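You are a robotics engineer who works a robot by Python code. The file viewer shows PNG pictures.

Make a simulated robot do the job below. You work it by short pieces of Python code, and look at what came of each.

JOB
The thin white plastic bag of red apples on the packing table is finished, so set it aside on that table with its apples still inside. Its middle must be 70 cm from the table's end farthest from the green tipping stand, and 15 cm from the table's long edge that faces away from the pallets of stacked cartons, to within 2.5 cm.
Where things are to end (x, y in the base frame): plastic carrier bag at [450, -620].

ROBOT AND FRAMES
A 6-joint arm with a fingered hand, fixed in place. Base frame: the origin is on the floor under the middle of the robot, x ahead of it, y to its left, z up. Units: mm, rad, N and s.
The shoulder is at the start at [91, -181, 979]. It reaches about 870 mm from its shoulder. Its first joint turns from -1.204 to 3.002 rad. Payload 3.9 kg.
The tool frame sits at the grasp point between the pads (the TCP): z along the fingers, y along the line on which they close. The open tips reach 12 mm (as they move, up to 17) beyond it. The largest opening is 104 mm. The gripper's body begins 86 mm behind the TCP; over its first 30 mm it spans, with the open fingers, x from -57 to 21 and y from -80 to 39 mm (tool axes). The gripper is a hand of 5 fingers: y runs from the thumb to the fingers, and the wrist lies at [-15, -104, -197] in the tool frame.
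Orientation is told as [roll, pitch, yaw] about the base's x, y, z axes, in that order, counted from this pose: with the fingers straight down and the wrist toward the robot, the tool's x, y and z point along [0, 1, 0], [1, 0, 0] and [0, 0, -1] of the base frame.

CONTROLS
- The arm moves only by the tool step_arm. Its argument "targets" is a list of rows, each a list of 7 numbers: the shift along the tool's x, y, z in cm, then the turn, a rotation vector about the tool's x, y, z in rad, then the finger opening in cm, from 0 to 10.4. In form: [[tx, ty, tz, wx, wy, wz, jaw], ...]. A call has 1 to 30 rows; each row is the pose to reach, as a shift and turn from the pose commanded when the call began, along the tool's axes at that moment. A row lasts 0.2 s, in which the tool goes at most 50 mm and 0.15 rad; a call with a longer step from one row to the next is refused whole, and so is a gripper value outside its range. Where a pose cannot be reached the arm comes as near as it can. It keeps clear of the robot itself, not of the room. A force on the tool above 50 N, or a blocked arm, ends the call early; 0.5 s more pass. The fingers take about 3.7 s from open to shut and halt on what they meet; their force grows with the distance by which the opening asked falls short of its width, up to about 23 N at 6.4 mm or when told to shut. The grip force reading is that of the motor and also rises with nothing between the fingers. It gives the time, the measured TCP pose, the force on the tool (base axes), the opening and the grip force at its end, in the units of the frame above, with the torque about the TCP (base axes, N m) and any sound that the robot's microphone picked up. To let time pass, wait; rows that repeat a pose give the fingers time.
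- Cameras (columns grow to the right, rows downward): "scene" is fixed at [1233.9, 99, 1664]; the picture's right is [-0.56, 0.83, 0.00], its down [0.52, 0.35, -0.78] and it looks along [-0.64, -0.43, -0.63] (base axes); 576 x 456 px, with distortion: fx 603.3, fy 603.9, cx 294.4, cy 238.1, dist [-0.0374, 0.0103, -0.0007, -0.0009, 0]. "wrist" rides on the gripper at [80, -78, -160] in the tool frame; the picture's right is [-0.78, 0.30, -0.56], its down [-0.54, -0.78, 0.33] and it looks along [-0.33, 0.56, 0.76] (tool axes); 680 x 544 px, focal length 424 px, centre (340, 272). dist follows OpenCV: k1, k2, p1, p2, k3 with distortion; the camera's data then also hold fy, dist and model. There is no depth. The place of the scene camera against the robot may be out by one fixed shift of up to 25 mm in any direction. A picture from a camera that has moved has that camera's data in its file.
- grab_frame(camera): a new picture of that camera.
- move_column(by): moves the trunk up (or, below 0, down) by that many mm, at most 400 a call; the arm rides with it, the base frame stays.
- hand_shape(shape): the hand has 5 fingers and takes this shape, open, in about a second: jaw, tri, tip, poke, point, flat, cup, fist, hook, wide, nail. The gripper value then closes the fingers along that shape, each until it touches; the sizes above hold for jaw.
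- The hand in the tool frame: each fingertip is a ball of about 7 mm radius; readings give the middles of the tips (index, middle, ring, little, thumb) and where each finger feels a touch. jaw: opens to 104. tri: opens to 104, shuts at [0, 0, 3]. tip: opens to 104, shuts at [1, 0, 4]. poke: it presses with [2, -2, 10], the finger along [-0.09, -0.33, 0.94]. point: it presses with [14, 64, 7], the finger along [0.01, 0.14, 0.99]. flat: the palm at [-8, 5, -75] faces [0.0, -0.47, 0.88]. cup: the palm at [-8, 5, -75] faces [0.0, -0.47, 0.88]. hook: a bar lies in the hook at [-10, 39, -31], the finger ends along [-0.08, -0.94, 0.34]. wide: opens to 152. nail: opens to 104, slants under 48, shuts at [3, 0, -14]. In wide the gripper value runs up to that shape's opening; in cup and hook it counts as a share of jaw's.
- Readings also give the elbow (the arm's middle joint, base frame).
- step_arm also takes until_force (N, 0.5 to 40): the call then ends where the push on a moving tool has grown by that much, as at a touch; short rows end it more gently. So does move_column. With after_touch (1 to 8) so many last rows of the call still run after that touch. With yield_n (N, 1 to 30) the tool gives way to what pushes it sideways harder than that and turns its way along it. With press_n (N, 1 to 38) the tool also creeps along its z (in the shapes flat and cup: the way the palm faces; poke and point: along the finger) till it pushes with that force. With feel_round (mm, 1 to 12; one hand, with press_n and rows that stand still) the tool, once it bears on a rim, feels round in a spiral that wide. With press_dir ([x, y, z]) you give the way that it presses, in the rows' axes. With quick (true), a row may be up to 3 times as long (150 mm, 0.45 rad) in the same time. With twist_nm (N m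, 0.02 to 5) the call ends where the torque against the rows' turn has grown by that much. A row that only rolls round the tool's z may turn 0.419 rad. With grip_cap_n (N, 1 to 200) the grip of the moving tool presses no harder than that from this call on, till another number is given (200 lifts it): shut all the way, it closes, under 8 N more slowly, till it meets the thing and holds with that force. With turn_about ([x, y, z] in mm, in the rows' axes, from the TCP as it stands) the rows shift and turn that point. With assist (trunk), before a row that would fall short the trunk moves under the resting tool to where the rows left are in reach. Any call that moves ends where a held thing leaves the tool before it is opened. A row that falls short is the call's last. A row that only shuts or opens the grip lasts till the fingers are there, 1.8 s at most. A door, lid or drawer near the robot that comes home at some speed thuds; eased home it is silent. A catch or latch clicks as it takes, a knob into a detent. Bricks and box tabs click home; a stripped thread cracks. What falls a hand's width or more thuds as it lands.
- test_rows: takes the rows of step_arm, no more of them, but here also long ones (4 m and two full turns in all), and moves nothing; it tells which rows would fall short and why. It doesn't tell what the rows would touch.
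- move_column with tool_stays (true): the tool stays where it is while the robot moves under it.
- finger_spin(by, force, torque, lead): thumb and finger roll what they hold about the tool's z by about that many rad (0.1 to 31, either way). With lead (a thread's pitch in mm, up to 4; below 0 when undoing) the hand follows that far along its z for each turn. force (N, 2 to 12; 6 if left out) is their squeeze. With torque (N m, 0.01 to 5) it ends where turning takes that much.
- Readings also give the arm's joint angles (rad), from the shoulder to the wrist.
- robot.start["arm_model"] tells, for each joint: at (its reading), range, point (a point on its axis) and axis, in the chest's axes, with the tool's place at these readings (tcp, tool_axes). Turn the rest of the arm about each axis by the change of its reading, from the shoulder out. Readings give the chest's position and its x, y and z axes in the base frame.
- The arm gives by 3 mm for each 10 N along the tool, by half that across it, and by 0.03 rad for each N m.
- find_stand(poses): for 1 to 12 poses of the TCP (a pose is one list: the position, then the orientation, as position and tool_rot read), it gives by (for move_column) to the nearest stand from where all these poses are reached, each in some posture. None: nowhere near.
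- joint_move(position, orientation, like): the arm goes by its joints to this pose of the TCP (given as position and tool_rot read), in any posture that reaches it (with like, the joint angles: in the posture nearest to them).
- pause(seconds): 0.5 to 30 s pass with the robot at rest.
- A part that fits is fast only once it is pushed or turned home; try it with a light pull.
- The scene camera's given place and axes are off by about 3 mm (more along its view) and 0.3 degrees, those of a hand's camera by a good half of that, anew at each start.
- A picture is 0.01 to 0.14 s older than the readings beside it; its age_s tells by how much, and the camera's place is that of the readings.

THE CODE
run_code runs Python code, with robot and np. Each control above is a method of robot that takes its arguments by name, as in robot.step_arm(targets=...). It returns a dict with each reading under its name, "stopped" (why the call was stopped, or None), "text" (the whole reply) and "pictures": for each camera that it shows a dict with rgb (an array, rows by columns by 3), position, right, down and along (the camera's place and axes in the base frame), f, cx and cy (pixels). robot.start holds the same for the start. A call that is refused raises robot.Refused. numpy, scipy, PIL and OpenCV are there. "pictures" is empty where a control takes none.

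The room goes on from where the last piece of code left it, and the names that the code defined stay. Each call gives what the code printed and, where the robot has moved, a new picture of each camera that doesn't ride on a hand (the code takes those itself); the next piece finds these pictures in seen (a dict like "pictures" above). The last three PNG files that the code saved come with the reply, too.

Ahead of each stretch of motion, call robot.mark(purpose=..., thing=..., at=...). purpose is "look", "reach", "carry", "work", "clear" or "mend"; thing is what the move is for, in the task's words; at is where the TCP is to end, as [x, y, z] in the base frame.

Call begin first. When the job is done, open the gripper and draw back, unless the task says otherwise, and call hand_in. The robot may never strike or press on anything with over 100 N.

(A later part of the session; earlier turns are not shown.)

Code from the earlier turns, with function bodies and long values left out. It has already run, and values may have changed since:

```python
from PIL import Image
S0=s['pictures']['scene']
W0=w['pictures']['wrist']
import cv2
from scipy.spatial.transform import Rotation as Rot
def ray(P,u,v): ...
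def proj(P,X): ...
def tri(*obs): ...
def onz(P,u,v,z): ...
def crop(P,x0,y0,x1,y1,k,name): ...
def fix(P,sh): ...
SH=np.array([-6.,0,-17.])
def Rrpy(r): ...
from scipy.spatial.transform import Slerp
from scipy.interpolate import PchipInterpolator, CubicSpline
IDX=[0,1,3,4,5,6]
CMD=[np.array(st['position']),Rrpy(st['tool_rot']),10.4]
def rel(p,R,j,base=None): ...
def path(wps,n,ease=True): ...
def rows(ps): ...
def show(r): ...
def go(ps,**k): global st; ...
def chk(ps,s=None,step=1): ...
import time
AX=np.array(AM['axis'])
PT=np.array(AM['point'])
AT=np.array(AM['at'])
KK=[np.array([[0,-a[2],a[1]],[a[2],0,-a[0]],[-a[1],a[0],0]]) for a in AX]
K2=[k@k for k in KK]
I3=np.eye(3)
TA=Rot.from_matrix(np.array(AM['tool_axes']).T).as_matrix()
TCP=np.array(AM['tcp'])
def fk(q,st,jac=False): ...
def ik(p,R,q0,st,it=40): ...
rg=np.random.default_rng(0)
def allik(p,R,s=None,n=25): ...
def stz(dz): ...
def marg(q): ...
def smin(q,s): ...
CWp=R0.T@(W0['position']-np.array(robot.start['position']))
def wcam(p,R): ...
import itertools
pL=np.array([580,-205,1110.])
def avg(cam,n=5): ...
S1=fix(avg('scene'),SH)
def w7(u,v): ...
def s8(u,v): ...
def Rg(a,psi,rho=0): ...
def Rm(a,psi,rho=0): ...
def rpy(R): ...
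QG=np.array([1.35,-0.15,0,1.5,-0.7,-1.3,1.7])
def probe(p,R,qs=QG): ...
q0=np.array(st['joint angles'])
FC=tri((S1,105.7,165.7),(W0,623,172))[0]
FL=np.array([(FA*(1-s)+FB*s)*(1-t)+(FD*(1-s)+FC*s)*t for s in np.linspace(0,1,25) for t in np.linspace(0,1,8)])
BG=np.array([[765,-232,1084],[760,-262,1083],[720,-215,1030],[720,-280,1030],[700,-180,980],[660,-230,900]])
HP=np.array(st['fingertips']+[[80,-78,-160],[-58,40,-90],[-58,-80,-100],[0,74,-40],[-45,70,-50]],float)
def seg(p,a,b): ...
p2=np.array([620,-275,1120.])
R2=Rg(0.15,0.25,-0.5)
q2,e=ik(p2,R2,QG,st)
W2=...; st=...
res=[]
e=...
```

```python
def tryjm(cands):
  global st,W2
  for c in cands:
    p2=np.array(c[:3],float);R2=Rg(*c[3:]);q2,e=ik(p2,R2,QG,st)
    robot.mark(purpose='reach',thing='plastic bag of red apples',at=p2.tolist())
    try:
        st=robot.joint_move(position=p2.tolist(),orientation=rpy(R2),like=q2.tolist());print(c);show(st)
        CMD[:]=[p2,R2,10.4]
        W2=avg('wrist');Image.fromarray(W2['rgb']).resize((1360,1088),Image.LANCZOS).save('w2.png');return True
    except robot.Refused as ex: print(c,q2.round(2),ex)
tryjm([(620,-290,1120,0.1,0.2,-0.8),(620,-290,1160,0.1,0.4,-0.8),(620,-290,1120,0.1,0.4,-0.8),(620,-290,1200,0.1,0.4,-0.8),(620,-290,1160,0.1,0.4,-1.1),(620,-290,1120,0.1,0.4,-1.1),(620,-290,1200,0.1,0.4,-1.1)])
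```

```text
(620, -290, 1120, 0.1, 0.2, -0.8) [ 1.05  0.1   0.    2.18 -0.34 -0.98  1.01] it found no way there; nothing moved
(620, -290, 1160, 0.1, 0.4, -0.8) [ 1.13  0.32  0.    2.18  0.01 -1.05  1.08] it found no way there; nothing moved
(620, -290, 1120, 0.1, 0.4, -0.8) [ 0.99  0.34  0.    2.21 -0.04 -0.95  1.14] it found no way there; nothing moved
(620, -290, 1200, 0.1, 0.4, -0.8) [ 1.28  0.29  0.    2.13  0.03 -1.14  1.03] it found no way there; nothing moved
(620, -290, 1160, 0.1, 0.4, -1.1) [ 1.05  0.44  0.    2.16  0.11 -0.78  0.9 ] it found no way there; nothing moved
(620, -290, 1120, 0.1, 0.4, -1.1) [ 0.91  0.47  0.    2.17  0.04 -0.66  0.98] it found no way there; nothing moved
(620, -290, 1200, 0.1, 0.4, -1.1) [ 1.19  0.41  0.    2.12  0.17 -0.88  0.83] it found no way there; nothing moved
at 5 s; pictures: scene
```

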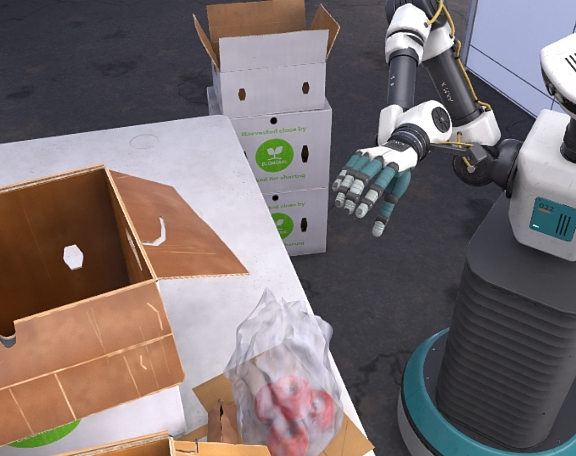

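```python
def pathinfo(q1,p,R):
    dv=0;cf=cb=ez=zm=1e9;ro=0;sl=Slerp([0,1],Rot.from_matrix([CMD[1],R]))
    for s in np.linspace(0,1,13):
        pp,RR,pts=fk(q0+(q1-q0)*s,st);dv=max(dv,seg(pp,CMD[0],p));H=HP@RR.T+pp;ez=min(ez,pts[3][2]);zm=min(zm,pp[2])
        ro=max(ro,(Rot.from_matrix(RR)*sl(s).inv()).magnitude())
        cf=min(cf,np.linalg.norm(H[:,None]-FL,axis=2).min());cb=min(cb,np.linalg.norm(H[:,None]-BG,axis=2).min())
    return dict(dv=round(dv),cf=round(cf),cb=round(cb),ez=round(ez),zm=round(zm),ro=round(float(ro),2))
def detJ(q):
    pp,RR,pts,ax=fk(q,st,True);return np.linalg.det(np.c_[np.cross(ax,pp-pts)/200,ax][IDX])
print('det now',detJ(q0),'start',detJ(np.array(robot.start['joint angles'])),'down',detJ(QG),'flipped',detJ(np.array([1.39,-0.09,0,1.63,2.22,1.51,-1.43])))
res=[]
for k in range(2500):
    c=np.round(rg.uniform([560,-340,1100,-.2,-.3,-2.0],[760,-180,1330,.9,.7,0]),2);c[:3]=c[:3].round()
    p=c[:3];R=Rg(*c[3:]);q1,e=ik(p,R,QG,st,15)
    if e>.5 or marg(q1)<.25: continue
    i=pathinfo(q1,p,R)
    if i['dv']<190 and i['cf']>80 and i['cb']>70: res.append((i,c.tolist(),q1[IDX].round(2).tolist()))
print(len(res))
for key in (lambda r:-r[0]['ez'],lambda r:r[0]['dv'],lambda r:r[0]['ro']):
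    print()
    for r in sorted(res,key=key)[:8]: print(r,round(ik(np.array(r[1][:3]),Rg(*r[1][3:]),q0,st)[1]))
```

```text
det now 1.06435025821016 start 0.6815749681019769 down -4.5192184921352965 flipped 4.23379247948698
501

({'dv': 45, 'cf': 183, 'cb': 159, 'ez': 926, 'zm': 1112, 'ro': 0.34}, [562.0, -298.0, 1220.0, -0.08, 0.45, -1.76], [0.97, 1.3, 2.09, 1.68, -0.07, -0.19]) 0
({'dv': 125, 'cf': 190, 'cb': 159, 'ez': 924, 'zm': 1112, 'ro': 0.37}, [562.0, -304.0, 1305.0, -0.04, 0.54, -1.81], [1.45, 0.95, 1.87, 1.65, -0.6, -0.29]) 0
({'dv': 169, 'cf': 190, 'cb': 159, 'ez': 915, 'zm': 1112, 'ro': 0.36}, [601.0, -295.0, 1323.0, -0.06, 0.33, -1.84], [1.57, 0.68, 1.84, 1.16, -0.79, -0.21]) 179
({'dv': 158, 'cf': 190, 'cb': 159, 'ez': 915, 'zm': 1112, 'ro': 0.32}, [627.0, -340.0, 1323.0, -0.03, 0.34, -1.64], [1.57, 0.68, 1.74, 1.07, -0.71, -0.06]) 201
({'dv': 179, 'cf': 190, 'cb': 159, 'ez': 915, 'zm': 1112, 'ro': 0.63}, [593.0, -335.0, 1319.0, -0.17, 0.6, -0.1], [1.69, 0.48, 1.91, 0.41, -1.48, 1.74]) 155
({'dv': 139, 'cf': 190, 'cb': 159, 'ez': 915, 'zm': 1112, 'ro': 0.35}, [603.0, -325.0, 1315.0, 0.01, 0.65, -1.43], [1.51, 0.78, 1.77, 1.28, -0.66, 0.19]) 287
({'dv': 119, 'cf': 190, 'cb': 159, 'ez': 906, 'zm': 1112, 'ro': 0.29}, [581.0, -324.0, 1326.0, 0.0, 0.46, -1.34], [1.51, 0.7, 1.93, 0.77, -0.8, 0.55]) 213
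({'dv': 160, 'cf': 156, 'cb': 159, 'ez': 904, 'zm': 1112, 'ro': 0.36}, [655.0, -339.0, 1268.0, 0.09, 0.69, -1.54], [1.46, 0.76, 1.63, 1.56, -0.6, -0.27]) 254

({'dv': 7, 'cf': 153, 'cb': 159, 'ez': 862, 'zm': 1112, 'ro': 0.16}, [572.0, -326.0, 1190.0, -0.17, 0.52, -1.32], [0.82, 1.1, 1.98, 0.45, 0.04, 1.24]) 0
({'dv': 12, 'cf': 160, 'cb': 159, 'ez': 810, 'zm': 1112, 'ro': 0.1}, [572.0, -281.0, 1136.0, 0.18, 0.65, -1.38], [0.71, 0.94, 2.15, -0.07, -0.22, 1.4]) 25
({'dv': 13, 'cf': 150, 'cb': 159, 'ez': 803, 'zm': 1112, 'ro': 0.17}, [583.0, -276.0, 1134.0, -0.14, 0.68, -1.12], [0.76, 0.89, 2.11, 0.55, -0.1, 1.17]) 221
({'dv': 13, 'cf': 190, 'cb': 159, 'ez': 861, 'zm': 1112, 'ro': 0.04}, [561.0, -340.0, 1240.0, -0.19, 0.35, -1.06], [0.99, 1.02, 2.08, 0.19, -0.42, 1.58]) 96
({'dv': 17, 'cf': 159, 'cb': 156, 'ez': 777, 'zm': 1112, 'ro': 0.07}, [576.0, -277.0, 1131.0, 0.16, 0.53, -1.32], [0.77, 0.76, 2.25, 0.05, -0.46, 1.12]) 12
({'dv': 20, 'cf': 183, 'cb': 159, 'ez': 810, 'zm': 1112, 'ro': 0.1}, [561.0, -333.0, 1222.0, 0.49, 0.31, -1.87], [1.02, 0.73, 2.2, -0.01, -0.56, 0.41]) 0
({'dv': 20, 'cf': 154, 'cb': 159, 'ez': 766, 'zm': 1112, 'ro': 0.19}, [574.0, -327.0, 1191.0, 0.89, 0.64, -1.83], [0.96, 0.52, 2.14, -0.35, -0.45, 0.52]) 0
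({'dv': 21, 'cf': 128, 'cb': 134, 'ez': 734, 'zm': 1107, 'ro': 0.17}, [582.0, -279.0, 1107.0, 0.29, 0.33, -1.72], [0.73, 0.56, 2.25, -0.11, -0.38, 0.55]) 0

({'dv': 97, 'cf': 110, 'cb': 104, 'ez': 749, 'zm': 1112, 'ro': 0.02}, [631.0, -256.0, 1132.0, 0.43, 0.6, -1.47], [0.98, 0.3, 2.17, 0.17, -0.64, 0.34]) 5
({'dv': 45, 'cf': 158, 'cb': 156, 'ez': 785, 'zm': 1112, 'ro': 0.02}, [594.0, -289.0, 1172.0, 0.0, 0.36, -1.26], [0.97, 0.64, 2.19, 0.2, -0.59, 0.94]) 46
({'dv': 169, 'cf': 99, 'cb': 95, 'ez': 807, 'zm': 1112, 'ro': 0.02}, [701.0, -277.0, 1210.0, 0.51, 0.38, -1.96], [1.25, 0.24, 1.83, 0.43, -0.4, -0.51]) 4
({'dv': 73, 'cf': 90, 'cb': 123, 'ez': 789, 'zm': 1112, 'ro': 0.02}, [642.0, -338.0, 1156.0, -0.15, -0.16, -1.73], [1.01, 0.62, 2.03, 0.24, -0.48, 0.27]) 0
({'dv': 161, 'cf': 96, 'cb': 101, 'ez': 772, 'zm': 1112, 'ro': 0.03}, [659.0, -196.0, 1188.0, 0.5, 0.55, -1.8], [1.17, 0.01, 2.06, 0.3, -0.61, -0.35]) 46
({'dv': 56, 'cf': 146, 'cb': 151, 'ez': 801, 'zm': 1112, 'ro': 0.03}, [609.0, -308.0, 1189.0, 0.07, 0.32, -1.43], [1.04, 0.65, 2.11, 0.28, -0.56, 0.67]) 32
({'dv': 116, 'cf': 133, 'cb': 142, 'ez': 774, 'zm': 1112, 'ro': 0.03}, [607.0, -235.0, 1185.0, 0.2, 0.13, -1.94], [1.12, 0.21, 2.25, 0.27, -0.78, -0.32]) 0
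({'dv': 94, 'cf': 146, 'cb': 159, 'ez': 823, 'zm': 1112, 'ro': 0.03}, [648.0, -338.0, 1234.0, 0.65, 0.61, -1.86], [1.21, 0.53, 1.91, 0.42, -0.38, -0.06]) 0
at 5 s; pictures: none, as the robot has not moved
```

```python
good=[]
for r in res:
    if r[1][1]<-325 or r[1][2]>1290 or r[2][1]>0.75: continue
    so=allik(r[1][:3],Rg(*r[1][3:]),n=25)+[x[0] for x in [ik(np.array(r[1][:3]),Rg(*r[1][3:]),q0,st)] if x[1]<8]
    if any(q[1]>1.3 and q[6]>0 for q in so): continue
    good.append(r)
print(len(good))
cands=[]
for key in (lambda r:r[0]['dv']+.5*(r[1][2]-1100),lambda r:-r[0]['ez']+.2*r[0]['dv']):
    for r in sorted(good,key=key)[:5]: print(r);cands.append(r[1])
t0=time.time();tryjm(cands);print(time.time()-t0)
```

```text
231
({'dv': 54, 'cf': 106, 'cb': 139, 'ez': 741, 'zm': 1111, 'ro': 0.05}, [606.0, -285.0, 1111.0, -0.16, 0.46, -0.66], [0.82, 0.51, 2.2, 0.0, -0.64, 1.59])
({'dv': 73, 'cf': 109, 'cb': 123, 'ez': 713, 'zm': 1103, 'ro': 0.34}, [595.0, -288.0, 1103.0, 0.19, -0.29, -1.52], [0.91, -0.11, 2.13, -0.82, -0.55, 0.36])
({'dv': 78, 'cf': 98, 'cb': 127, 'ez': 726, 'zm': 1112, 'ro': 0.37}, [604.0, -314.0, 1118.0, 0.35, -0.3, -1.69], [0.95, 0.01, 2.03, -0.95, -0.54, 0.37])
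({'dv': 81, 'cf': 147, 'cb': 144, 'ez': 731, 'zm': 1112, 'ro': 0.26}, [589.0, -286.0, 1126.0, -0.14, -0.02, -0.62], [0.99, -0.06, 2.2, -0.63, -0.87, 1.24])
({'dv': 79, 'cf': 122, 'cb': 138, 'ez': 749, 'zm': 1112, 'ro': 0.11}, [615.0, -264.0, 1136.0, -0.19, 0.51, -0.62], [0.94, 0.4, 2.19, 0.12, -0.73, 1.46])
({'dv': 162, 'cf': 190, 'cb': 159, 'ez': 878, 'zm': 1112, 'ro': 0.45}, [582.0, -267.0, 1275.0, 0.15, 0.65, -0.82], [1.52, 0.41, 2.11, 0.39, -1.32, 1.03])
({'dv': 135, 'cf': 190, 'cb': 159, 'ez': 870, 'zm': 1112, 'ro': 0.25}, [607.0, -287.0, 1286.0, 0.11, 0.47, -1.42], [1.42, 0.53, 2.0, 0.57, -0.83, 0.44])
({'dv': 152, 'cf': 190, 'cb': 159, 'ez': 873, 'zm': 1112, 'ro': 0.51}, [570.0, -276.0, 1236.0, 0.16, 0.63, -0.52], [1.49, 0.42, 2.2, 0.34, -1.57, 1.3])
({'dv': 154, 'cf': 184, 'cb': 159, 'ez': 869, 'zm': 1112, 'ro': 0.24}, [644.0, -321.0, 1289.0, -0.12, -0.08, -1.6], [1.47, 0.41, 1.88, 0.34, -0.8, 0.12])
({'dv': 142, 'cf': 190, 'cb': 159, 'ez': 866, 'zm': 1112, 'ro': 0.28}, [615.0, -280.0, 1269.0, 0.27, 0.69, -1.31], [1.4, 0.52, 2.01, 0.58, -0.88, 0.53])
[606.0, -285.0, 1111.0, -0.16, 0.46, -0.66] [ 0.82  0.51  0.    2.2   0.   -0.64  1.59] it found no way there; nothing moved
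[595.0, -288.0, 1103.0, 0.19, -0.29, -1.52] [ 0.91 -0.11  0.    2.13 -0.82 -0.55  0.36] it found no way there; nothing moved
[604.0, -314.0, 1118.0, 0.35, -0.3, -1.69] [ 0.95  0.01  0.    2.03 -0.95 -0.54  0.37] it found no way there; nothing moved
[589.0, -286.0, 1126.0, -0.14, -0.02, -0.62] [ 0.99 -0.06  0.    2.2  -0.63 -0.87  1.24] it found no way there; nothing moved
[615.0, -264.0, 1136.0, -0.19, 0.51, -0.62] [ 0.94  0.4   0.    2.19  0.12 -0.73  1.46] it found no way there; nothing moved
[582.0, -267.0, 1275.0, 0.15, 0.65, -0.82] [ 1.52  0.41  0.    2.11  0.39 -1.32  1.03] it found no way there; nothing moved
[607.0, -287.0, 1286.0, 0.11, 0.47, -1.42]
{'stopped': None, 'time': 12.0, 'position': [607.2, -287.0, 1287.7], 'tool_rot': [1.459, -1.419, -1.101], 'ft_force': [0.6, 0.0, 0.7], 'wrist_torque': [-0.05, 0.02, 0.0], 'gripper_width': 104.0, 'finger_force': 0.0, 'shape': 'jaw', 'fingertips': [[6.2, 57.5, 2.3], [-10.9, 59.4, 3.9], [-27.9, 58.6, 0.1], [-43.1, 57.6, -18.8], [0.0, -58.7, 2.4]], 'joint angles': [0.318, 2.33, 0.0, 1.707, -1.004, -0.73, -2.731], 'elbow': [121.3, -423.1, 1205.8], 'trunk travel left (down, up)': [-107.0, 350.0], 'chest position': [55.8, -2.4, 990.2]}
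10.645820617675781
at 12 s; pictures: scene, w2.png
```

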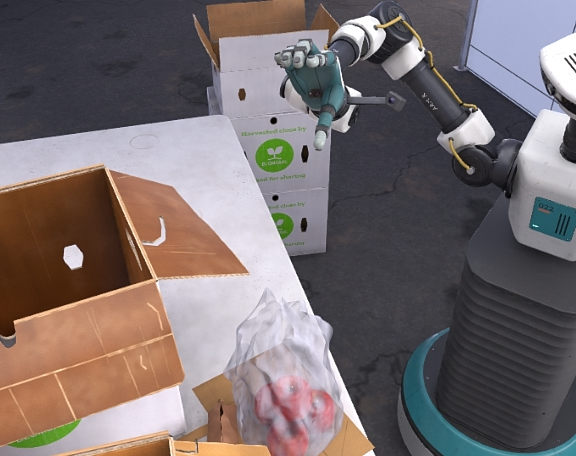

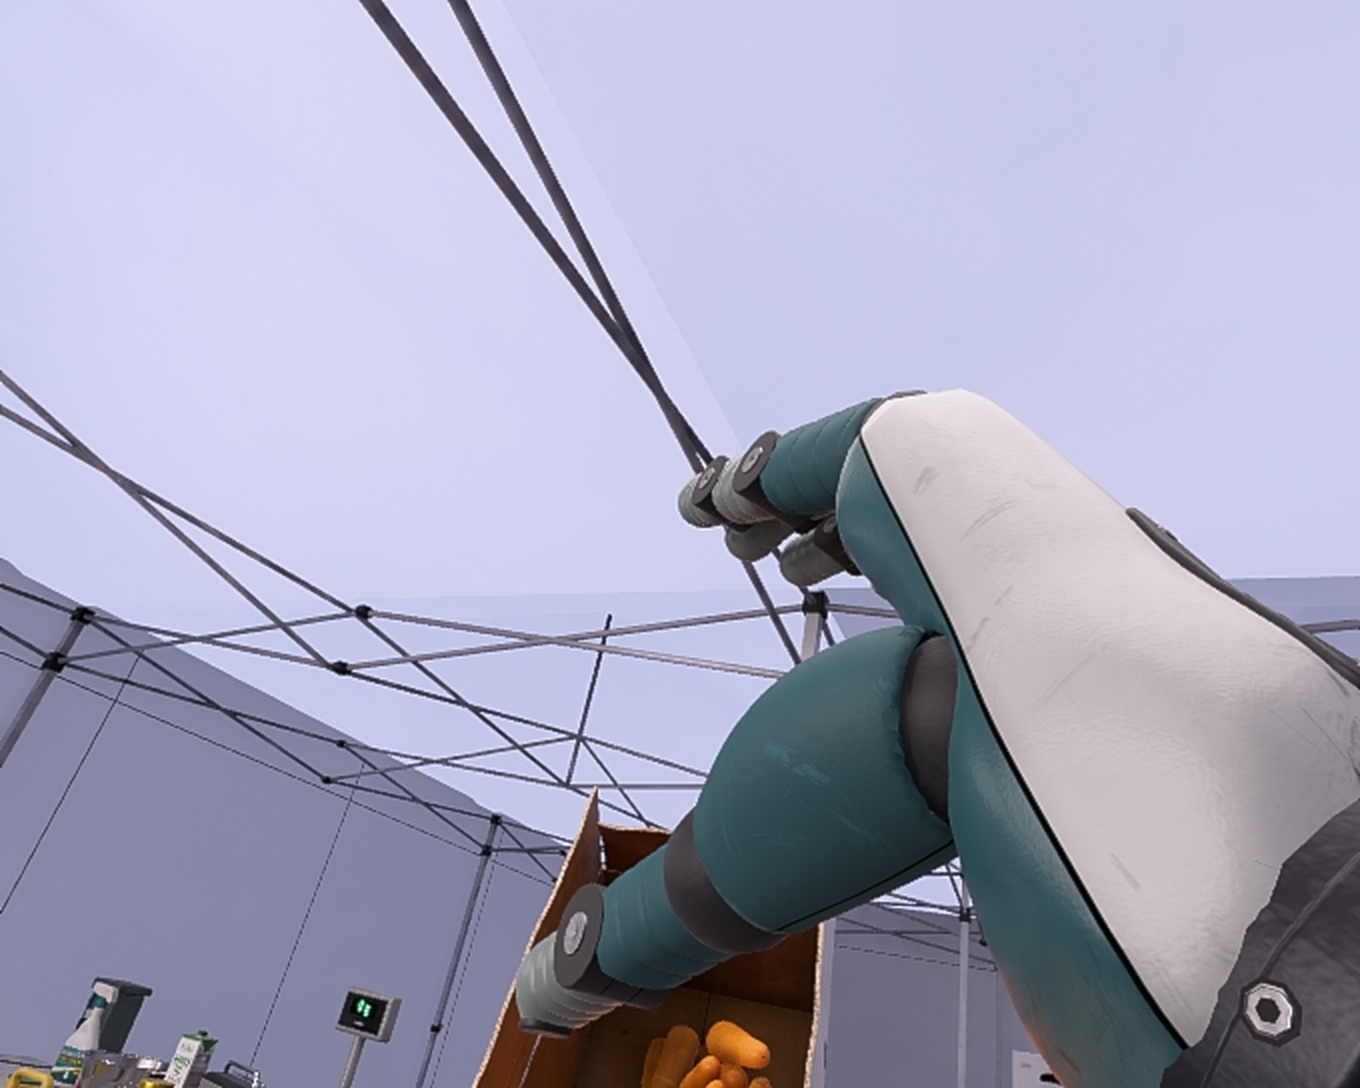

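```python
q0=np.array(st['joint angles']);print(detJ(q0),smin(q0,st))
pp,RR,pts=fk(q0,st);print(pp,proj(S1,pts).round().tolist())
def fkb(Q):
    n=len(Q);R=np.tile(I3,(n,1,1));t=np.zeros((n,3));pts=[];ax=[]
    for i in IDX:
        pts.append(R@PT[i]+t);ax.append(R@AX[i])
        d=Q[:,i]-AT[i];Ri=I3+np.sin(d)[:,None,None]*KK[i]+(1-np.cos(d))[:,None,None]*K2[i]
        t=t+np.einsum('nij,nj->ni',R,PT[i]-Ri@PT[i]);R=R@Ri
    C=np.array(st['chest axes']).T;c=np.array(st['chest position'])
    p=(R@TCP+t)@C.T+c;pts=np.stack(pts,1)@C.T+c;ax=np.stack(ax,1)@C.T
    J=np.concatenate([np.cross(ax,p[:,None]-pts)/200,ax],2).transpose(0,2,1)
    return p,C@R@TA,pts,J
def ssm(Q):
    J=fkb(Q)[3];return np.sign(np.linalg.det(J))*np.linalg.svd(J,compute_uv=False)[:,-1]*200
tiles=[]
for q4 in (1.6,2.1):
  for q2s in ((2.4,2.1,1.8,1.6,1.4),(1.2,1.0,.7,.4,0)):
    row=[]
    for q2_ in q2s:
        a,b=np.meshgrid(np.linspace(-2.86,2.86,64),np.linspace(2,-2,48))
        Q=np.zeros((a.size,7));Q[:,0]=1;Q[:,1]=q2_;Q[:,3]=q4;Q[:,4]=a.ravel();Q[:,5]=b.ravel()
        s=ssm(Q).reshape(a.shape);v=np.clip(np.abs(s)/40,0,1)**.6
        im=np.full(a.shape+(3,),255.);im[...,1]-=255*v;im[...,0]-=255*v*(s<0);im[...,2]-=255*v*(s>0)
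        im=cv2.resize(im.astype(np.uint8),(256,192));im[96]=0;im[:,128]=0;im[:,:2]=255;im[:2]=255
        cv2.putText(im,f"q2={q2_} q4={q4}",(5,15),0,.45,(0,255,0));row.append(im)
    tiles.append(np.hstack(row))
Image.fromarray(np.vstack(tiles)).save('a.png')
```

```text
1.8296995461317966 53.210463173824685
[ 606.63843336 -281.70116859 1288.99835153] [[516.0, 165.0], [484.0, 155.0], [457.0, 117.0], [386.0, 30.0], [357.0, 38.0], [340.0, 103.0], [333.0, 97.0]]
at 12 s; pictures: a.png
```

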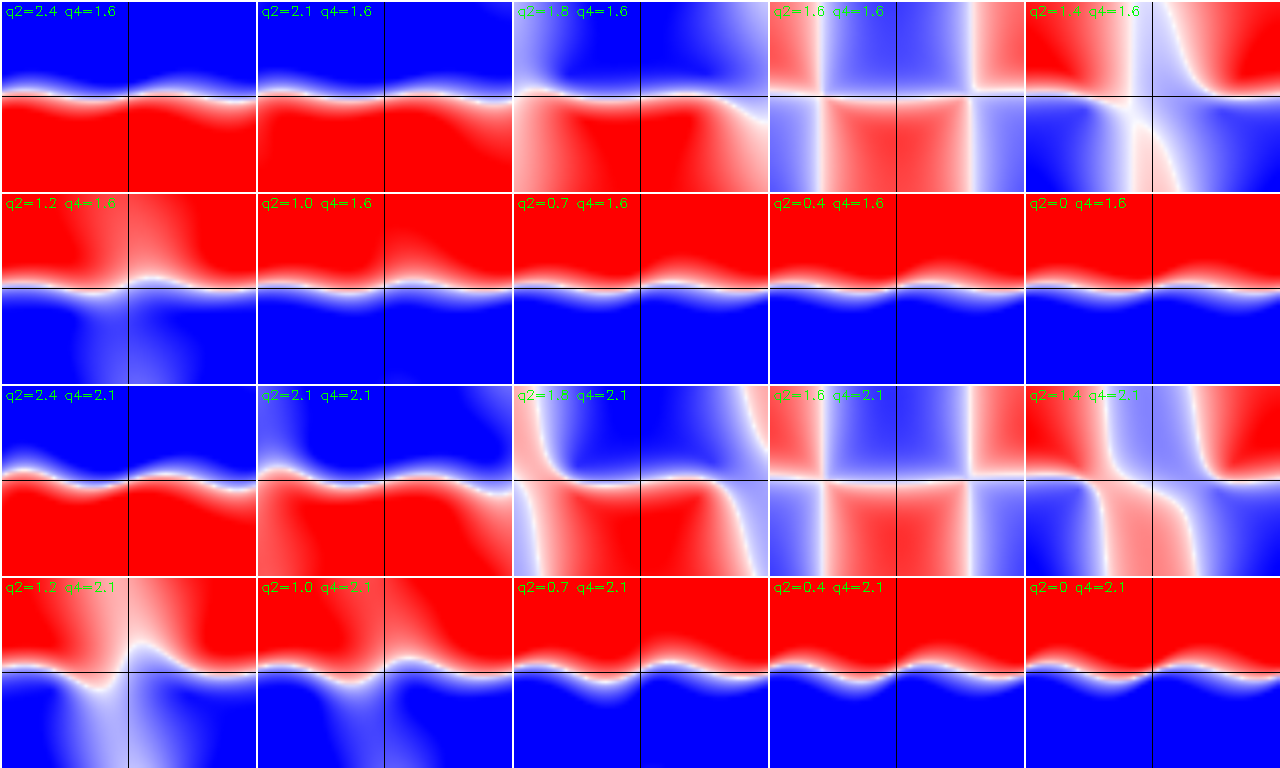

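```python
from scipy.optimize import minimize
p3=np.array([665,-245,1110.]);R3=Rg(0.25,0.15,-0.1);q3,e=ik(p3,R3,QG,st);print(q3.round(2),e,len(allik(p3,R3,n=50)))
NK=6;tk=np.linspace(0,1,NK+2)
def jp(x,n):
    K=np.zeros((NK+2,7));K[0]=q0;K[-1]=q3;K[1:-1][:,IDX]=x.reshape(NK,6)
    return CubicSpline(tk,K,bc_type='natural')(np.linspace(0,1,n+1) if np.isscalar(n) else n)
def cost(x,need=16):
    Q=jp(x,36);p,R,pts,J=fkb(Q);s=np.sign(np.linalg.det(J))*np.linalg.svd(J,compute_uv=False)[:,-1]*200
    dR=np.linalg.norm((R[1:]-R[:-1]).reshape(-1,9),axis=1)/1.414
    c=36*(np.sum(np.diff(p,axis=0)**2)/200**2+np.sum(dR**2)+.25*np.sum(np.diff(Q,axis=0)**2))
    c+=.05*np.sum(np.maximum(0,need-s[:25])**2)+5*np.sum(np.maximum(0,Q[24:,1]-.45)**2)+3*np.sum((Q[24:32,4]+.72)**2)
    c+=np.sum(np.maximum(0,1180-p[:28,2])**2)/40**2+np.sum(np.maximum(0,770-pts[:,2,2])**2)/30**2+20*np.sum(np.maximum(0,Q[:,3]-2.2)**2)
    return c
x0=np.array([[.6,1.9,2,-.8,-.5,-2],[.7,1.4,2.15,-.7,-.15,-1.2],[.8,1,2.15,-.75,0,-.5],[.9,.6,2.1,-.8,0,0],[1,.25,2.05,-.75,-.2,.5],[1.2,0,2,-.7,-.8,1]]).ravel()
o=minimize(cost,x0,method='L-BFGS-B',options=dict(maxiter=150));print(o.fun)
Q=jp(o.x,30);p,R,pts,J=fkb(Q);s=ssm(Q)
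for i in range(0,31,2): print(Q[i,IDX].round(2),round(s[i]),p[i].round(),'z',R[i][:,2].round(2),'y',R[i][:,1].round(2),'elb',pts[i,2].round(),'cam',(p[i]+R[i]@CWp).round())
def j2ps(Q,j1=10.4):
    p,R,_,_=fkb(Q);d=CMD[0]-p[0];n=len(Q)-1
    return [(p[i]+d*(1-i/n),Rot.from_matrix(R[i]).as_matrix(),round(CMD[2]+(j1-CMD[2])*i/n,2)) for i in range(1,n+1)]
ps=j2ps(Q);print(robot.test_rows(targets=rows(ps))['text'])
```

```text
[ 1.36 -0.24  0.    1.86 -0.75 -1.46  1.4 ] 0.0024226646906287865 2
76.53795163031997
[ 0.32  2.33  1.71 -1.   -0.73 -2.73] 53 [ 607. -282. 1289.] z [ 0.94  0.35 -0.02] y [ 0.07 -0.13  0.99] elb [ 123. -420. 1207.] cam [ 426. -255. 1225.]
[ 0.34  2.23  1.78 -0.97 -0.72 -2.42] 52 [ 591. -279. 1275.] z [0.83 0.55 0.06] y [ 0.23 -0.44  0.87] elb [ 119. -441. 1183.] cam [ 402. -277. 1235.]
[ 0.35  2.16  1.88 -0.93 -0.73 -2.12] 53 [ 573. -268. 1262.] z [0.69 0.69 0.22] y [ 0.44 -0.64  0.63] elb [ 117. -456. 1162.] cam [ 384. -300. 1234.]
[ 0.35  2.09  2.02 -0.86 -0.77 -1.85] 56 [ 551. -246. 1245.] z [0.54 0.73 0.41] y [ 0.66 -0.67  0.34] elb [ 117. -467. 1145.] cam [ 373. -315. 1219.]
[ 0.4   1.95  2.13 -0.83 -0.69 -1.61] 42 [ 530. -243. 1230.] z [0.43 0.68 0.6 ] y [ 0.83 -0.55  0.02] elb [ 113. -488. 1102.] cam [ 369. -344. 1196.]
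[ 0.55  1.58  2.12 -0.89 -0.35 -1.38] 12 [ 515. -261. 1218.] z [0.32 0.57 0.76] y [ 0.95 -0.23 -0.22] elb [ 121. -511.  989.] cam [ 386. -393. 1164.]
[ 0.77  1.1   2.03 -1.01  0.09 -1.16] 17 [ 520. -260. 1206.] z [0.2  0.42 0.88] y [ 0.92  0.21 -0.32] elb [ 185. -475.  857.] cam [ 439. -413. 1119.]
[ 0.94  0.72  1.92 -1.04  0.34 -0.93] 41 [ 541. -248. 1212.] z [0.16 0.19 0.97] y [ 0.75  0.62 -0.25] elb [ 262. -398.  793.] cam [ 507. -387. 1082.]
[ 1.03  0.48  1.84 -0.97  0.32 -0.71] 41 [ 570. -260. 1225.] z [ 0.25 -0.12  0.96] y [ 0.5   0.86 -0.02] elb [ 306. -334.  775.] cam [ 556. -347. 1053.]
[ 1.07  0.31  1.81 -0.87  0.19 -0.49] 31 [ 595. -274. 1225.] z [ 0.41 -0.39  0.82] y [0.25 0.92 0.31] elb [ 329. -282.  769.] cam [ 579. -292. 1034.]
[ 1.09  0.16  1.85 -0.79  0.01 -0.26] 16 [ 609. -275. 1220.] z [ 0.6  -0.52  0.61] y [0.02 0.78 0.63] elb [ 343. -231.  766.] cam [ 576. -227. 1036.]
[ 1.12  0.01  1.89 -0.77 -0.23  0.  ] -9 [ 622. -275. 1208.] z [ 0.77 -0.53  0.35] y [-0.09  0.45  0.89] elb [ 352. -185.  771.] cam [ 557. -171. 1059.]
[ 1.17 -0.11  1.92 -0.8  -0.54  0.32] -40 [ 635. -276. 1187.] z [ 0.89 -0.45  0.06] y [-0.07 -0.01  1.  ] elb [ 361. -145.  785.] cam [ 534. -135. 1101.]
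[ 1.24 -0.19  1.92 -0.83 -0.87  0.67] -67 [ 645. -272. 1160.] z [ 0.95 -0.26 -0.15] y [ 0.01 -0.48  0.88] elb [ 369. -119.  805.] cam [ 518. -127. 1151.]
[ 1.3  -0.23  1.9  -0.8  -1.17  1.03] -84 [ 657. -260. 1134.] z [ 0.97 -0.05 -0.24] y [ 0.1  -0.83  0.54] elb [ 377. -106.  824.] cam [ 514. -144. 1192.]
[ 1.36 -0.24  1.86 -0.75 -1.46  1.4 ] -93 [ 665. -245. 1110.] z [ 0.96  0.12 -0.25] y [ 0.15 -0.98  0.1 ] elb [ 386. -100.  843.] cam [ 519. -176. 1216.]
would fall short: row 14, 15, 16, 17, 18, 19, 20, 21, 22, 23, 24, 25, 26, 27, 28, 29, 30 (row 14: joint 4 at its end (1 is at the shoulder); short by 6.0 mm and 3.054 rad; another posture of the arm reaches the last pose; with assist the robot looks for a place from which the rows are in reach)
fingertips at the last pose, as now bent (base frame): [[678.0, -301.0, 1121.0], [675.0, -304.0, 1104.0], [667.0, -307.0, 1089.0], [645.0, -309.0, 1079.0], [658.0, -187.0, 1104.0]]
at 12 s; pictures: scene
```

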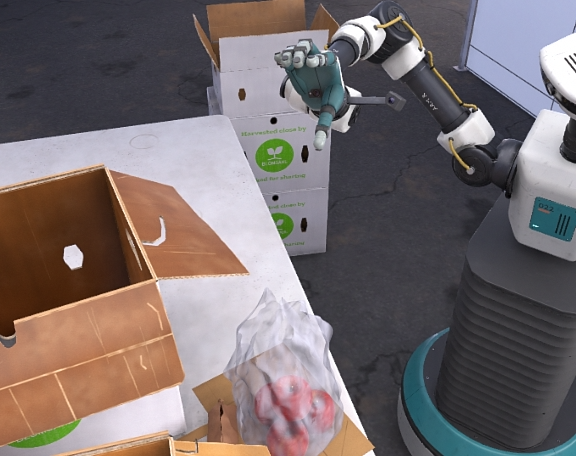

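```python
def rows(ps):
    out=[];prev=np.zeros(3)
    for p in ps:
        r=np.array(rel(*p));v=r[3:6];n=np.linalg.norm(v)
        if n>1e-6:
            v=min([v*(n+2*np.pi*k)/n for k in (-1,0,1)],key=lambda w:np.linalg.norm(w-prev))
        r[3:6]=v;prev=v.copy();out.append(r.tolist())
    return out
rr=rows(ps);print(np.linalg.norm(np.array(rr)[:,3:6],axis=1).round(2))
print(robot.test_rows(targets=rr)['text'])
print(robot.test_rows(targets=rr[:22])['text'])
chk(ps,step=2)
# same swing with joint 7 held
Qh=Q.copy();Qh[:,6]=q0[6]+np.linspace(0,.3,31);rr=rows(j2ps(Qh));print(np.linalg.norm(np.array(rr)[:,3:6],axis=1).round(2));print(robot.test_rows(targets=rr)['text'])
ph=j2ps(Qh)[-1];print([q.round(2) for q in allik(ph[0],ph[1],n=60)])
```

```text
[0.22 0.45 0.67 0.9  1.12 1.34 1.56 1.79 2.02 2.25 2.49 2.72 2.96 3.2
 3.44 3.69 3.94 4.18 4.42 4.65 4.87 5.09 5.29 5.45 5.54 5.53 5.45 5.3
 5.11 4.9 ]
every row is in reach
fingertips at the last pose, as now bent (base frame): [[678.0, -301.0, 1121.0], [675.0, -304.0, 1104.0], [667.0, -307.0, 1089.0], [645.0, -309.0, 1079.0], [658.0, -187.0, 1104.0]]
every row is in reach
fingertips at the last pose, as now bent (base frame): [[623.0, -247.0, 1258.0], [613.0, -260.0, 1264.0], [599.0, -270.0, 1268.0], [575.0, -271.0, 1264.0], [629.0, -304.0, 1155.0]]
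[ 599. -286. 1279.] [ 0.33  2.26  0.    1.74 -1.01 -0.72 -2.57] 0.0 elb [ 121. -435. 1191.] wr [ 416. -358. 1173.]
[ 583. -280. 1266.] [ 0.35  2.17  0.    1.82 -0.98 -0.71 -2.26] 0.0 elb [ 117. -453. 1167.] wr [ 406. -354. 1150.]
[ 563. -261. 1251.] [ 0.35  2.11  0.    1.94 -0.91 -0.74 -1.98] 0.0 elb [ 117. -465. 1149.] wr [ 393. -336. 1126.]
[ 541. -245. 1234.] [ 0.37  2.01  0.    2.08 -0.85 -0.74 -1.73] 0.0 elb [ 115. -479. 1122.] wr [ 374. -316. 1103.]
[ 521. -255. 1222.] [ 0.47  1.75  0.    2.14 -0.85 -0.53 -1.52] 0.0 elb [ 113. -506. 1043.] wr [ 356. -325. 1089.]
[ 515. -268. 1209.] [ 0.65  1.28  0.    2.12 -0.7  -0.13 -1.58] 0.1 elb [ 152. -497.  899.] wr [ 362. -352. 1070.]
[ 530. -255. 1204.] [ 0.85  0.89  0.    1.97 -0.99  0.25 -1.09] 0.0 elb [ 224. -438.  815.] wr [ 400. -352. 1050.]
[ 555. -254. 1218.] [ 0.98  0.59  0.    1.87 -0.99  0.35 -0.84] 0.0 elb [ 285. -365.  781.] wr [ 441. -332. 1042.]
[ 584. -271. 1225.] [ 1.05  0.4   0.    1.82 -0.9   0.26 -0.62] 0.0 elb [ 318. -309.  771.] wr [ 468. -309. 1038.]
[ 603. -277. 1222.] [ 1.08  0.24  0.    1.83 -0.8   0.11 -0.4 ] 0.0 elb [ 336. -258.  766.] wr [ 478. -278. 1037.]
[ 616. -276. 1214.] [ 1.1   0.08  0.    1.88 -0.7  -0.1  -0.21] 0.1 elb [ 347. -206.  767.] wr [ 474. -245. 1043.]
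[ 629. -277. 1198.] [ 1.15 -0.04  0.    1.91 -0.78 -0.37  0.17] 0.1 elb [ 356. -166.  777.] wr [ 465. -215. 1059.]
[ 640. -276. 1174.] [ 1.2  -0.15  0.    1.93 -0.81 -0.7   0.5 ] 0.1 elb [ 365. -131.  794.] wr [ 455. -191. 1081.]
[ 651. -267. 1146.] [ 1.27 -0.21  0.    1.91 -0.82 -1.02  0.85] 0.0 elb [ 373. -111.  814.] wr [ 451. -177. 1103.]
[ 662. -253. 1122.] [ 1.33 -0.24  0.    1.88 -0.78 -1.32  1.22] 0.0 elb [ 382. -103.  833.] wr [ 454. -170. 1123.]
[ 665. -245. 1110.] [ 1.36 -0.24  0.    1.86 -0.75 -1.46  1.4 ] 0.0 elb [ 386. -100.  843.] wr [ 456. -168. 1134.]
[0.08 0.16 0.24 0.33 0.42 0.52 0.63 0.75 0.87 1.01 1.15 1.29 1.44 1.58
 1.72 1.87 2.02 2.17 2.31 2.45 2.57 2.68 2.78 2.87 2.97 3.05 3.14 3.22
 3.29 3.36]
every row is in reach
fingertips at the last pose, as now bent (base frame): [[669.0, -304.0, 1079.0], [679.0, -294.0, 1089.0], [684.0, -280.0, 1097.0], [679.0, -256.0, 1101.0], [592.0, -319.0, 1165.0]]
[array([ 1.36, -0.24,  0.  ,  1.86, -0.75, -1.46, -2.43]), array([1.35, 0.2 , 0.  , 2.08, 2.81, 1.73, 0.75])]
at 12 s; pictures: scene
```

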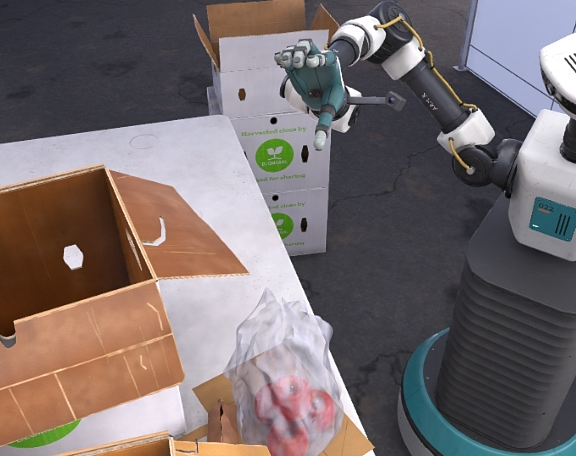

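```python
def resample(Qf,n,wq=1.0):
    p,R,_,_=fkb(Qf);dR=np.linalg.norm((R[1:]-R[:-1]).reshape(-1,9),axis=1)/1.414
    d=np.maximum.reduce([dR,wq*np.abs(np.diff(Qf[:,:6],axis=0)).max(1),np.linalg.norm(np.diff(p,axis=0),axis=1)/250]);d=np.r_[0,np.cumsum(d)]
    w=np.ones(n);w[0]=w[-1]=.5;t=np.r_[0,np.cumsum(w)]/w.sum()*d[-1];print('step',d[-1]/w.sum())
    return np.stack([np.interp(t,d,Qf[:,k]) for k in range(7)],1)
Qa=resample(jp(o.x,np.linspace(0,15/30,300)),30,.75);ps=j2ps(Qa)
tr=robot.test_rows(targets=rows(ps))['text'];print(tr)
if tr.startswith('every'):
    robot.mark(purpose='mend',thing='plastic bag of red apples',at=ps[-1][0].tolist())
    go(ps);print(Qa[-1].round(2))
```

```text
step 0.12064837573107728
every row is in reach
fingertips at the last pose, as now bent (base frame): [[597.0, -211.0, 1213.0], [585.0, -199.0, 1216.0], [571.0, -188.0, 1214.0], [555.0, -181.0, 1197.0], [519.0, -297.0, 1230.0]]
{'stopped': None, 'time': 18.4, 'position': [555.7, -250.6, 1219.9], 'tool_rot': [-3.022, 0.15, 0.885], 'ft_force': [-0.7, -0.1, 0.9], 'wrist_torque': [-0.01, 0.0, 0.0], 'gripper_width': 104.0, 'finger_force': 0.0, 'shape': 'jaw', 'fingertips': [[6.2, 57.5, 2.3], [-10.9, 59.4, 3.9], [-27.9, 58.6, 0.1], [-43.1, 57.6, -18.8], [0.0, -58.7, 2.4]], 'joint angles': [0.997, 0.578, 0.0, 1.876, -1.052, 0.353, -0.789], 'elbow': [289.2, -363.0, 783.8], "joints allow a turn about the tool's z of": [4.887, -0.175], 'trunk travel left (down, up)': [-107.0, 350.0], 'chest position': [56.7, -3.7, 990.2]}
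[ 0.99  0.59  0.    1.87 -1.01  0.35 -0.82]
at 18 s; pictures: scene
```

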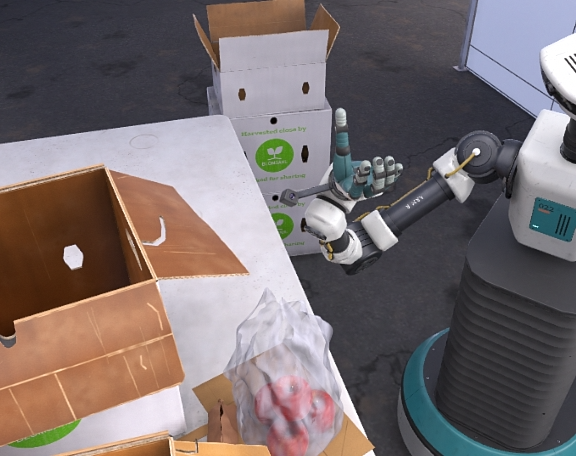

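```python
Qb=resample(jp(o.x,np.linspace(15/30,1,300)),30,.75);ps=j2ps(Qb)
print(proj(wcam(p3,R3),[[765,-232,1084],[760,-262,1083],[762,-247,1045],[720,-247,1020]]).round())
rr=np.array(rows(ps));print(np.linalg.norm(np.diff(rr[:,3:6],axis=0),axis=1).max())
tr=robot.test_rows(targets=rows(ps))['text'];print(tr)
if tr.startswith('every'):
    robot.mark(purpose='reach',thing='plastic bag of red apples',at=ps[-1][0].tolist())
    go(ps);print(Qb[-1].round(2))
    W3=avg('wrist');S3=fix(avg('scene'),SH);Image.fromarray(W3['rgb']).resize((1360,1088),Image.LANCZOS).save('w3.png')
```

```text
step 0.12950559424881783
[[243. 379.]
 [274. 342.]
 [296. 393.]
 [360. 422.]]
0.1619724154254152
every row is in reach
fingertips at the last pose, as now bent (base frame): [[679.0, -302.0, 1121.0], [676.0, -305.0, 1104.0], [668.0, -308.0, 1089.0], [646.0, -310.0, 1079.0], [659.0, -188.0, 1103.0]]
{'stopped': None, 'time': 25.1, 'position': [666.0, -245.9, 1111.3], 'tool_rot': [1.32, -0.101, -1.424], 'ft_force': [0.1, -0.1, 0.1], 'wrist_torque': [0.01, 0.01, -0.03], 'gripper_width': 104.0, 'finger_force': 0.0, 'shape': 'jaw', 'fingertips': [[6.2, 57.5, 2.3], [-10.9, 59.4, 3.9], [-27.9, 58.6, 0.1], [-43.1, 57.6, -18.8], [0.0, -58.7, 2.4]], 'joint angles': [1.372, -0.253, 0.0, 1.859, -0.761, -1.463, 1.395], 'elbow': [383.9, -97.1, 845.6], "joints allow a turn about the tool's z of": [0.698, -3.665], 'trunk travel left (down, up)': [-107.0, 350.0], 'chest position': [56.6, -1.9, 988.2]}
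[ 1.36 -0.24  0.    1.86 -0.75 -1.46  1.4 ]
at 25 s; pictures: scene, w3.png
```

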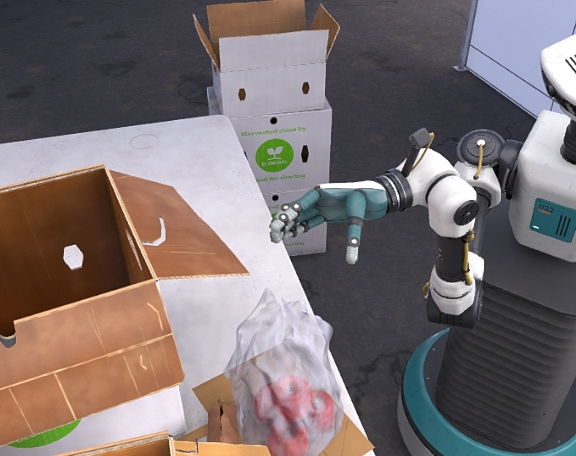

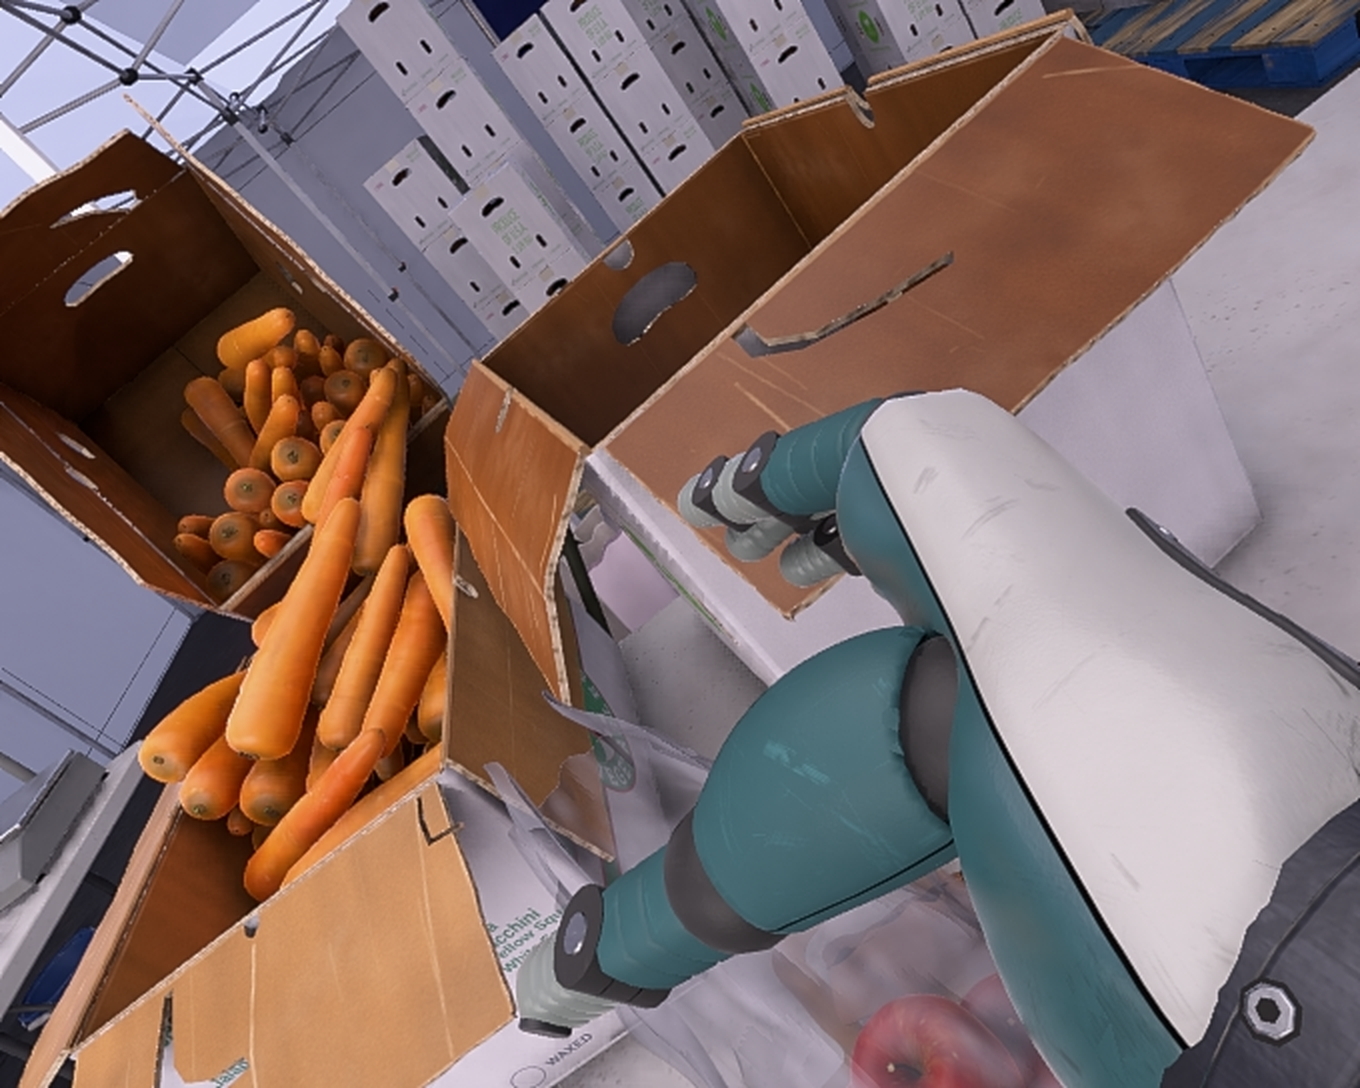

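```python
crop(W3,225,325,365,465,8,'a.png')
print('A',tri(w7(745,118),s8(578,175),(W3,244,382)),'B',tri(w7(932,255),s8(455,100),(W3,271.5,345)))
FA=tri((S3,249,273),(W3,395.5,308));FB=tri((S3,173.7,186.7),(W0,538.7,215.7),(W3,657,65));FD=tri((S3,157,279),(W3,296,224));print(FA,FB,FD);FA,FB,FD=FA[0],FB[0],FD[0]
FL=np.array([(FA*(1-s)+FB*s)*(1-t)+(FD*(1-s)+FC*s)*t for s in np.linspace(0,1,25) for t in np.linspace(0,1,8)])
print('box bottom',onz(W3,630,260,736),onz(W0,336,121,736))
print('brown',tri((S0,220,400),(W0,325,114)),onz(W0,312,132,738))
# apples (centres)
print('ap1',tri((S0,190+770/6,270+835/6),(W0,170+295/5,432/5)),'ap2',tri((S0,190+500/6,270+795/6),(W0,170+520/5,540/5)),'ap3',tri((S0,190+587/6,270+1015/6),(W0,170+420/5,300/5)),'ap4',tri((S0,190+608/6,270+762/6),(W0,170+497/5,290/5)))
c=S3['rgb'][275:400,210:350].astype(float); c=np.clip((c-110)*255/135,0,255).astype(np.uint8)
im=np.array(Image.fromarray(c).resize((140*8,125*8),Image.BICUBIC))
for (u,v),col in zip([(560,270),(385,460),(345,388),(810,490),(785,680),(757,630),(400,590),(600,755)],[(255,0,0),(0,160,0),(0,0,255),(255,128,0),(200,0,200),(0,200,200),(0,0,0),(120,120,0)]):
    o_,r=ray(*w7(u,v))
    for x in range(700,840,20):
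        X=o_+r*(x-o_[0])/r[0];uv=(proj(S1,X)[0]-[210,275]+.5)*8
        cv2.circle(im,tuple(uv.astype(int).tolist()),3,col,-1);cv2.putText(im,f"{x}",tuple((uv+4).astype(int).tolist()),0,.4,col)
    print((u,v),[(o_+r*(x-o_[0])/r[0]).round() for x in (720,760,800)])
Image.fromarray(im).save('c.png')
```

```text
A (array([ 764.7, -232.4, 1084.2]), [0.3, 0.1, 0.3]) B (array([ 760.6, -261.3, 1083.5]), [1.1, 1.0, 0.8])
(array([ 716.1, -326.4, 1041.3]), [0.3, 0.3]) (array([ 586.9, -601. , 1019.4]), [1.4, 0.7, 1.5]) (array([ 836.2, -388.9, 1091. ]), [1.5, 1.5])
box bottom [ 677.9 -660.4  736. ] [ 840.1 -389.2  736. ]
brown (array([ 778.6, -360.2,  781.9]), [2.8, 2.8]) [ 771.4 -360.   738. ]
ap1 (array([ 693.6, -214.8,  773.1]), [0.8, 0.8]) ap2 (array([ 723.7, -286.6,  769.6]), [1.8, 1.8]) ap3 (array([ 773.5, -221.3,  777.2]), [1.9, 1.9]) ap4 (array([ 732.7, -242. ,  830.3]), [1.6, 1.6])
(560, 270) [array([ 720., -212., 1068.]), array([ 760., -223., 1056.]), array([ 800., -234., 1045.])]
(385, 460) [array([ 720., -209., 1039.]), array([ 760., -219., 1024.]), array([ 800., -230., 1009.])]
(345, 388) [array([ 720., -200., 1044.]), array([ 760., -210., 1030.]), array([ 800., -219., 1015.])]
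(810, 490) [array([ 720., -252., 1061.]), array([ 760., -268., 1048.]), array([ 800., -284., 1036.])]
(785, 680) [array([ 720., -264., 1040.]), array([ 760., -281., 1024.]), array([ 800., -299., 1009.])]
(757, 630) [array([ 720., -257., 1043.]), array([ 760., -274., 1029.]), array([ 800., -291., 1014.])]
(400, 590) [array([ 720., -219., 1027.]), array([ 760., -231., 1010.]), array([ 800., -243.,  993.])]
(600, 755) [array([ 720., -251., 1021.]), array([ 760., -267., 1003.]), array([ 800., -283.,  986.])]
at 25 s; pictures: a.png, c.png
```

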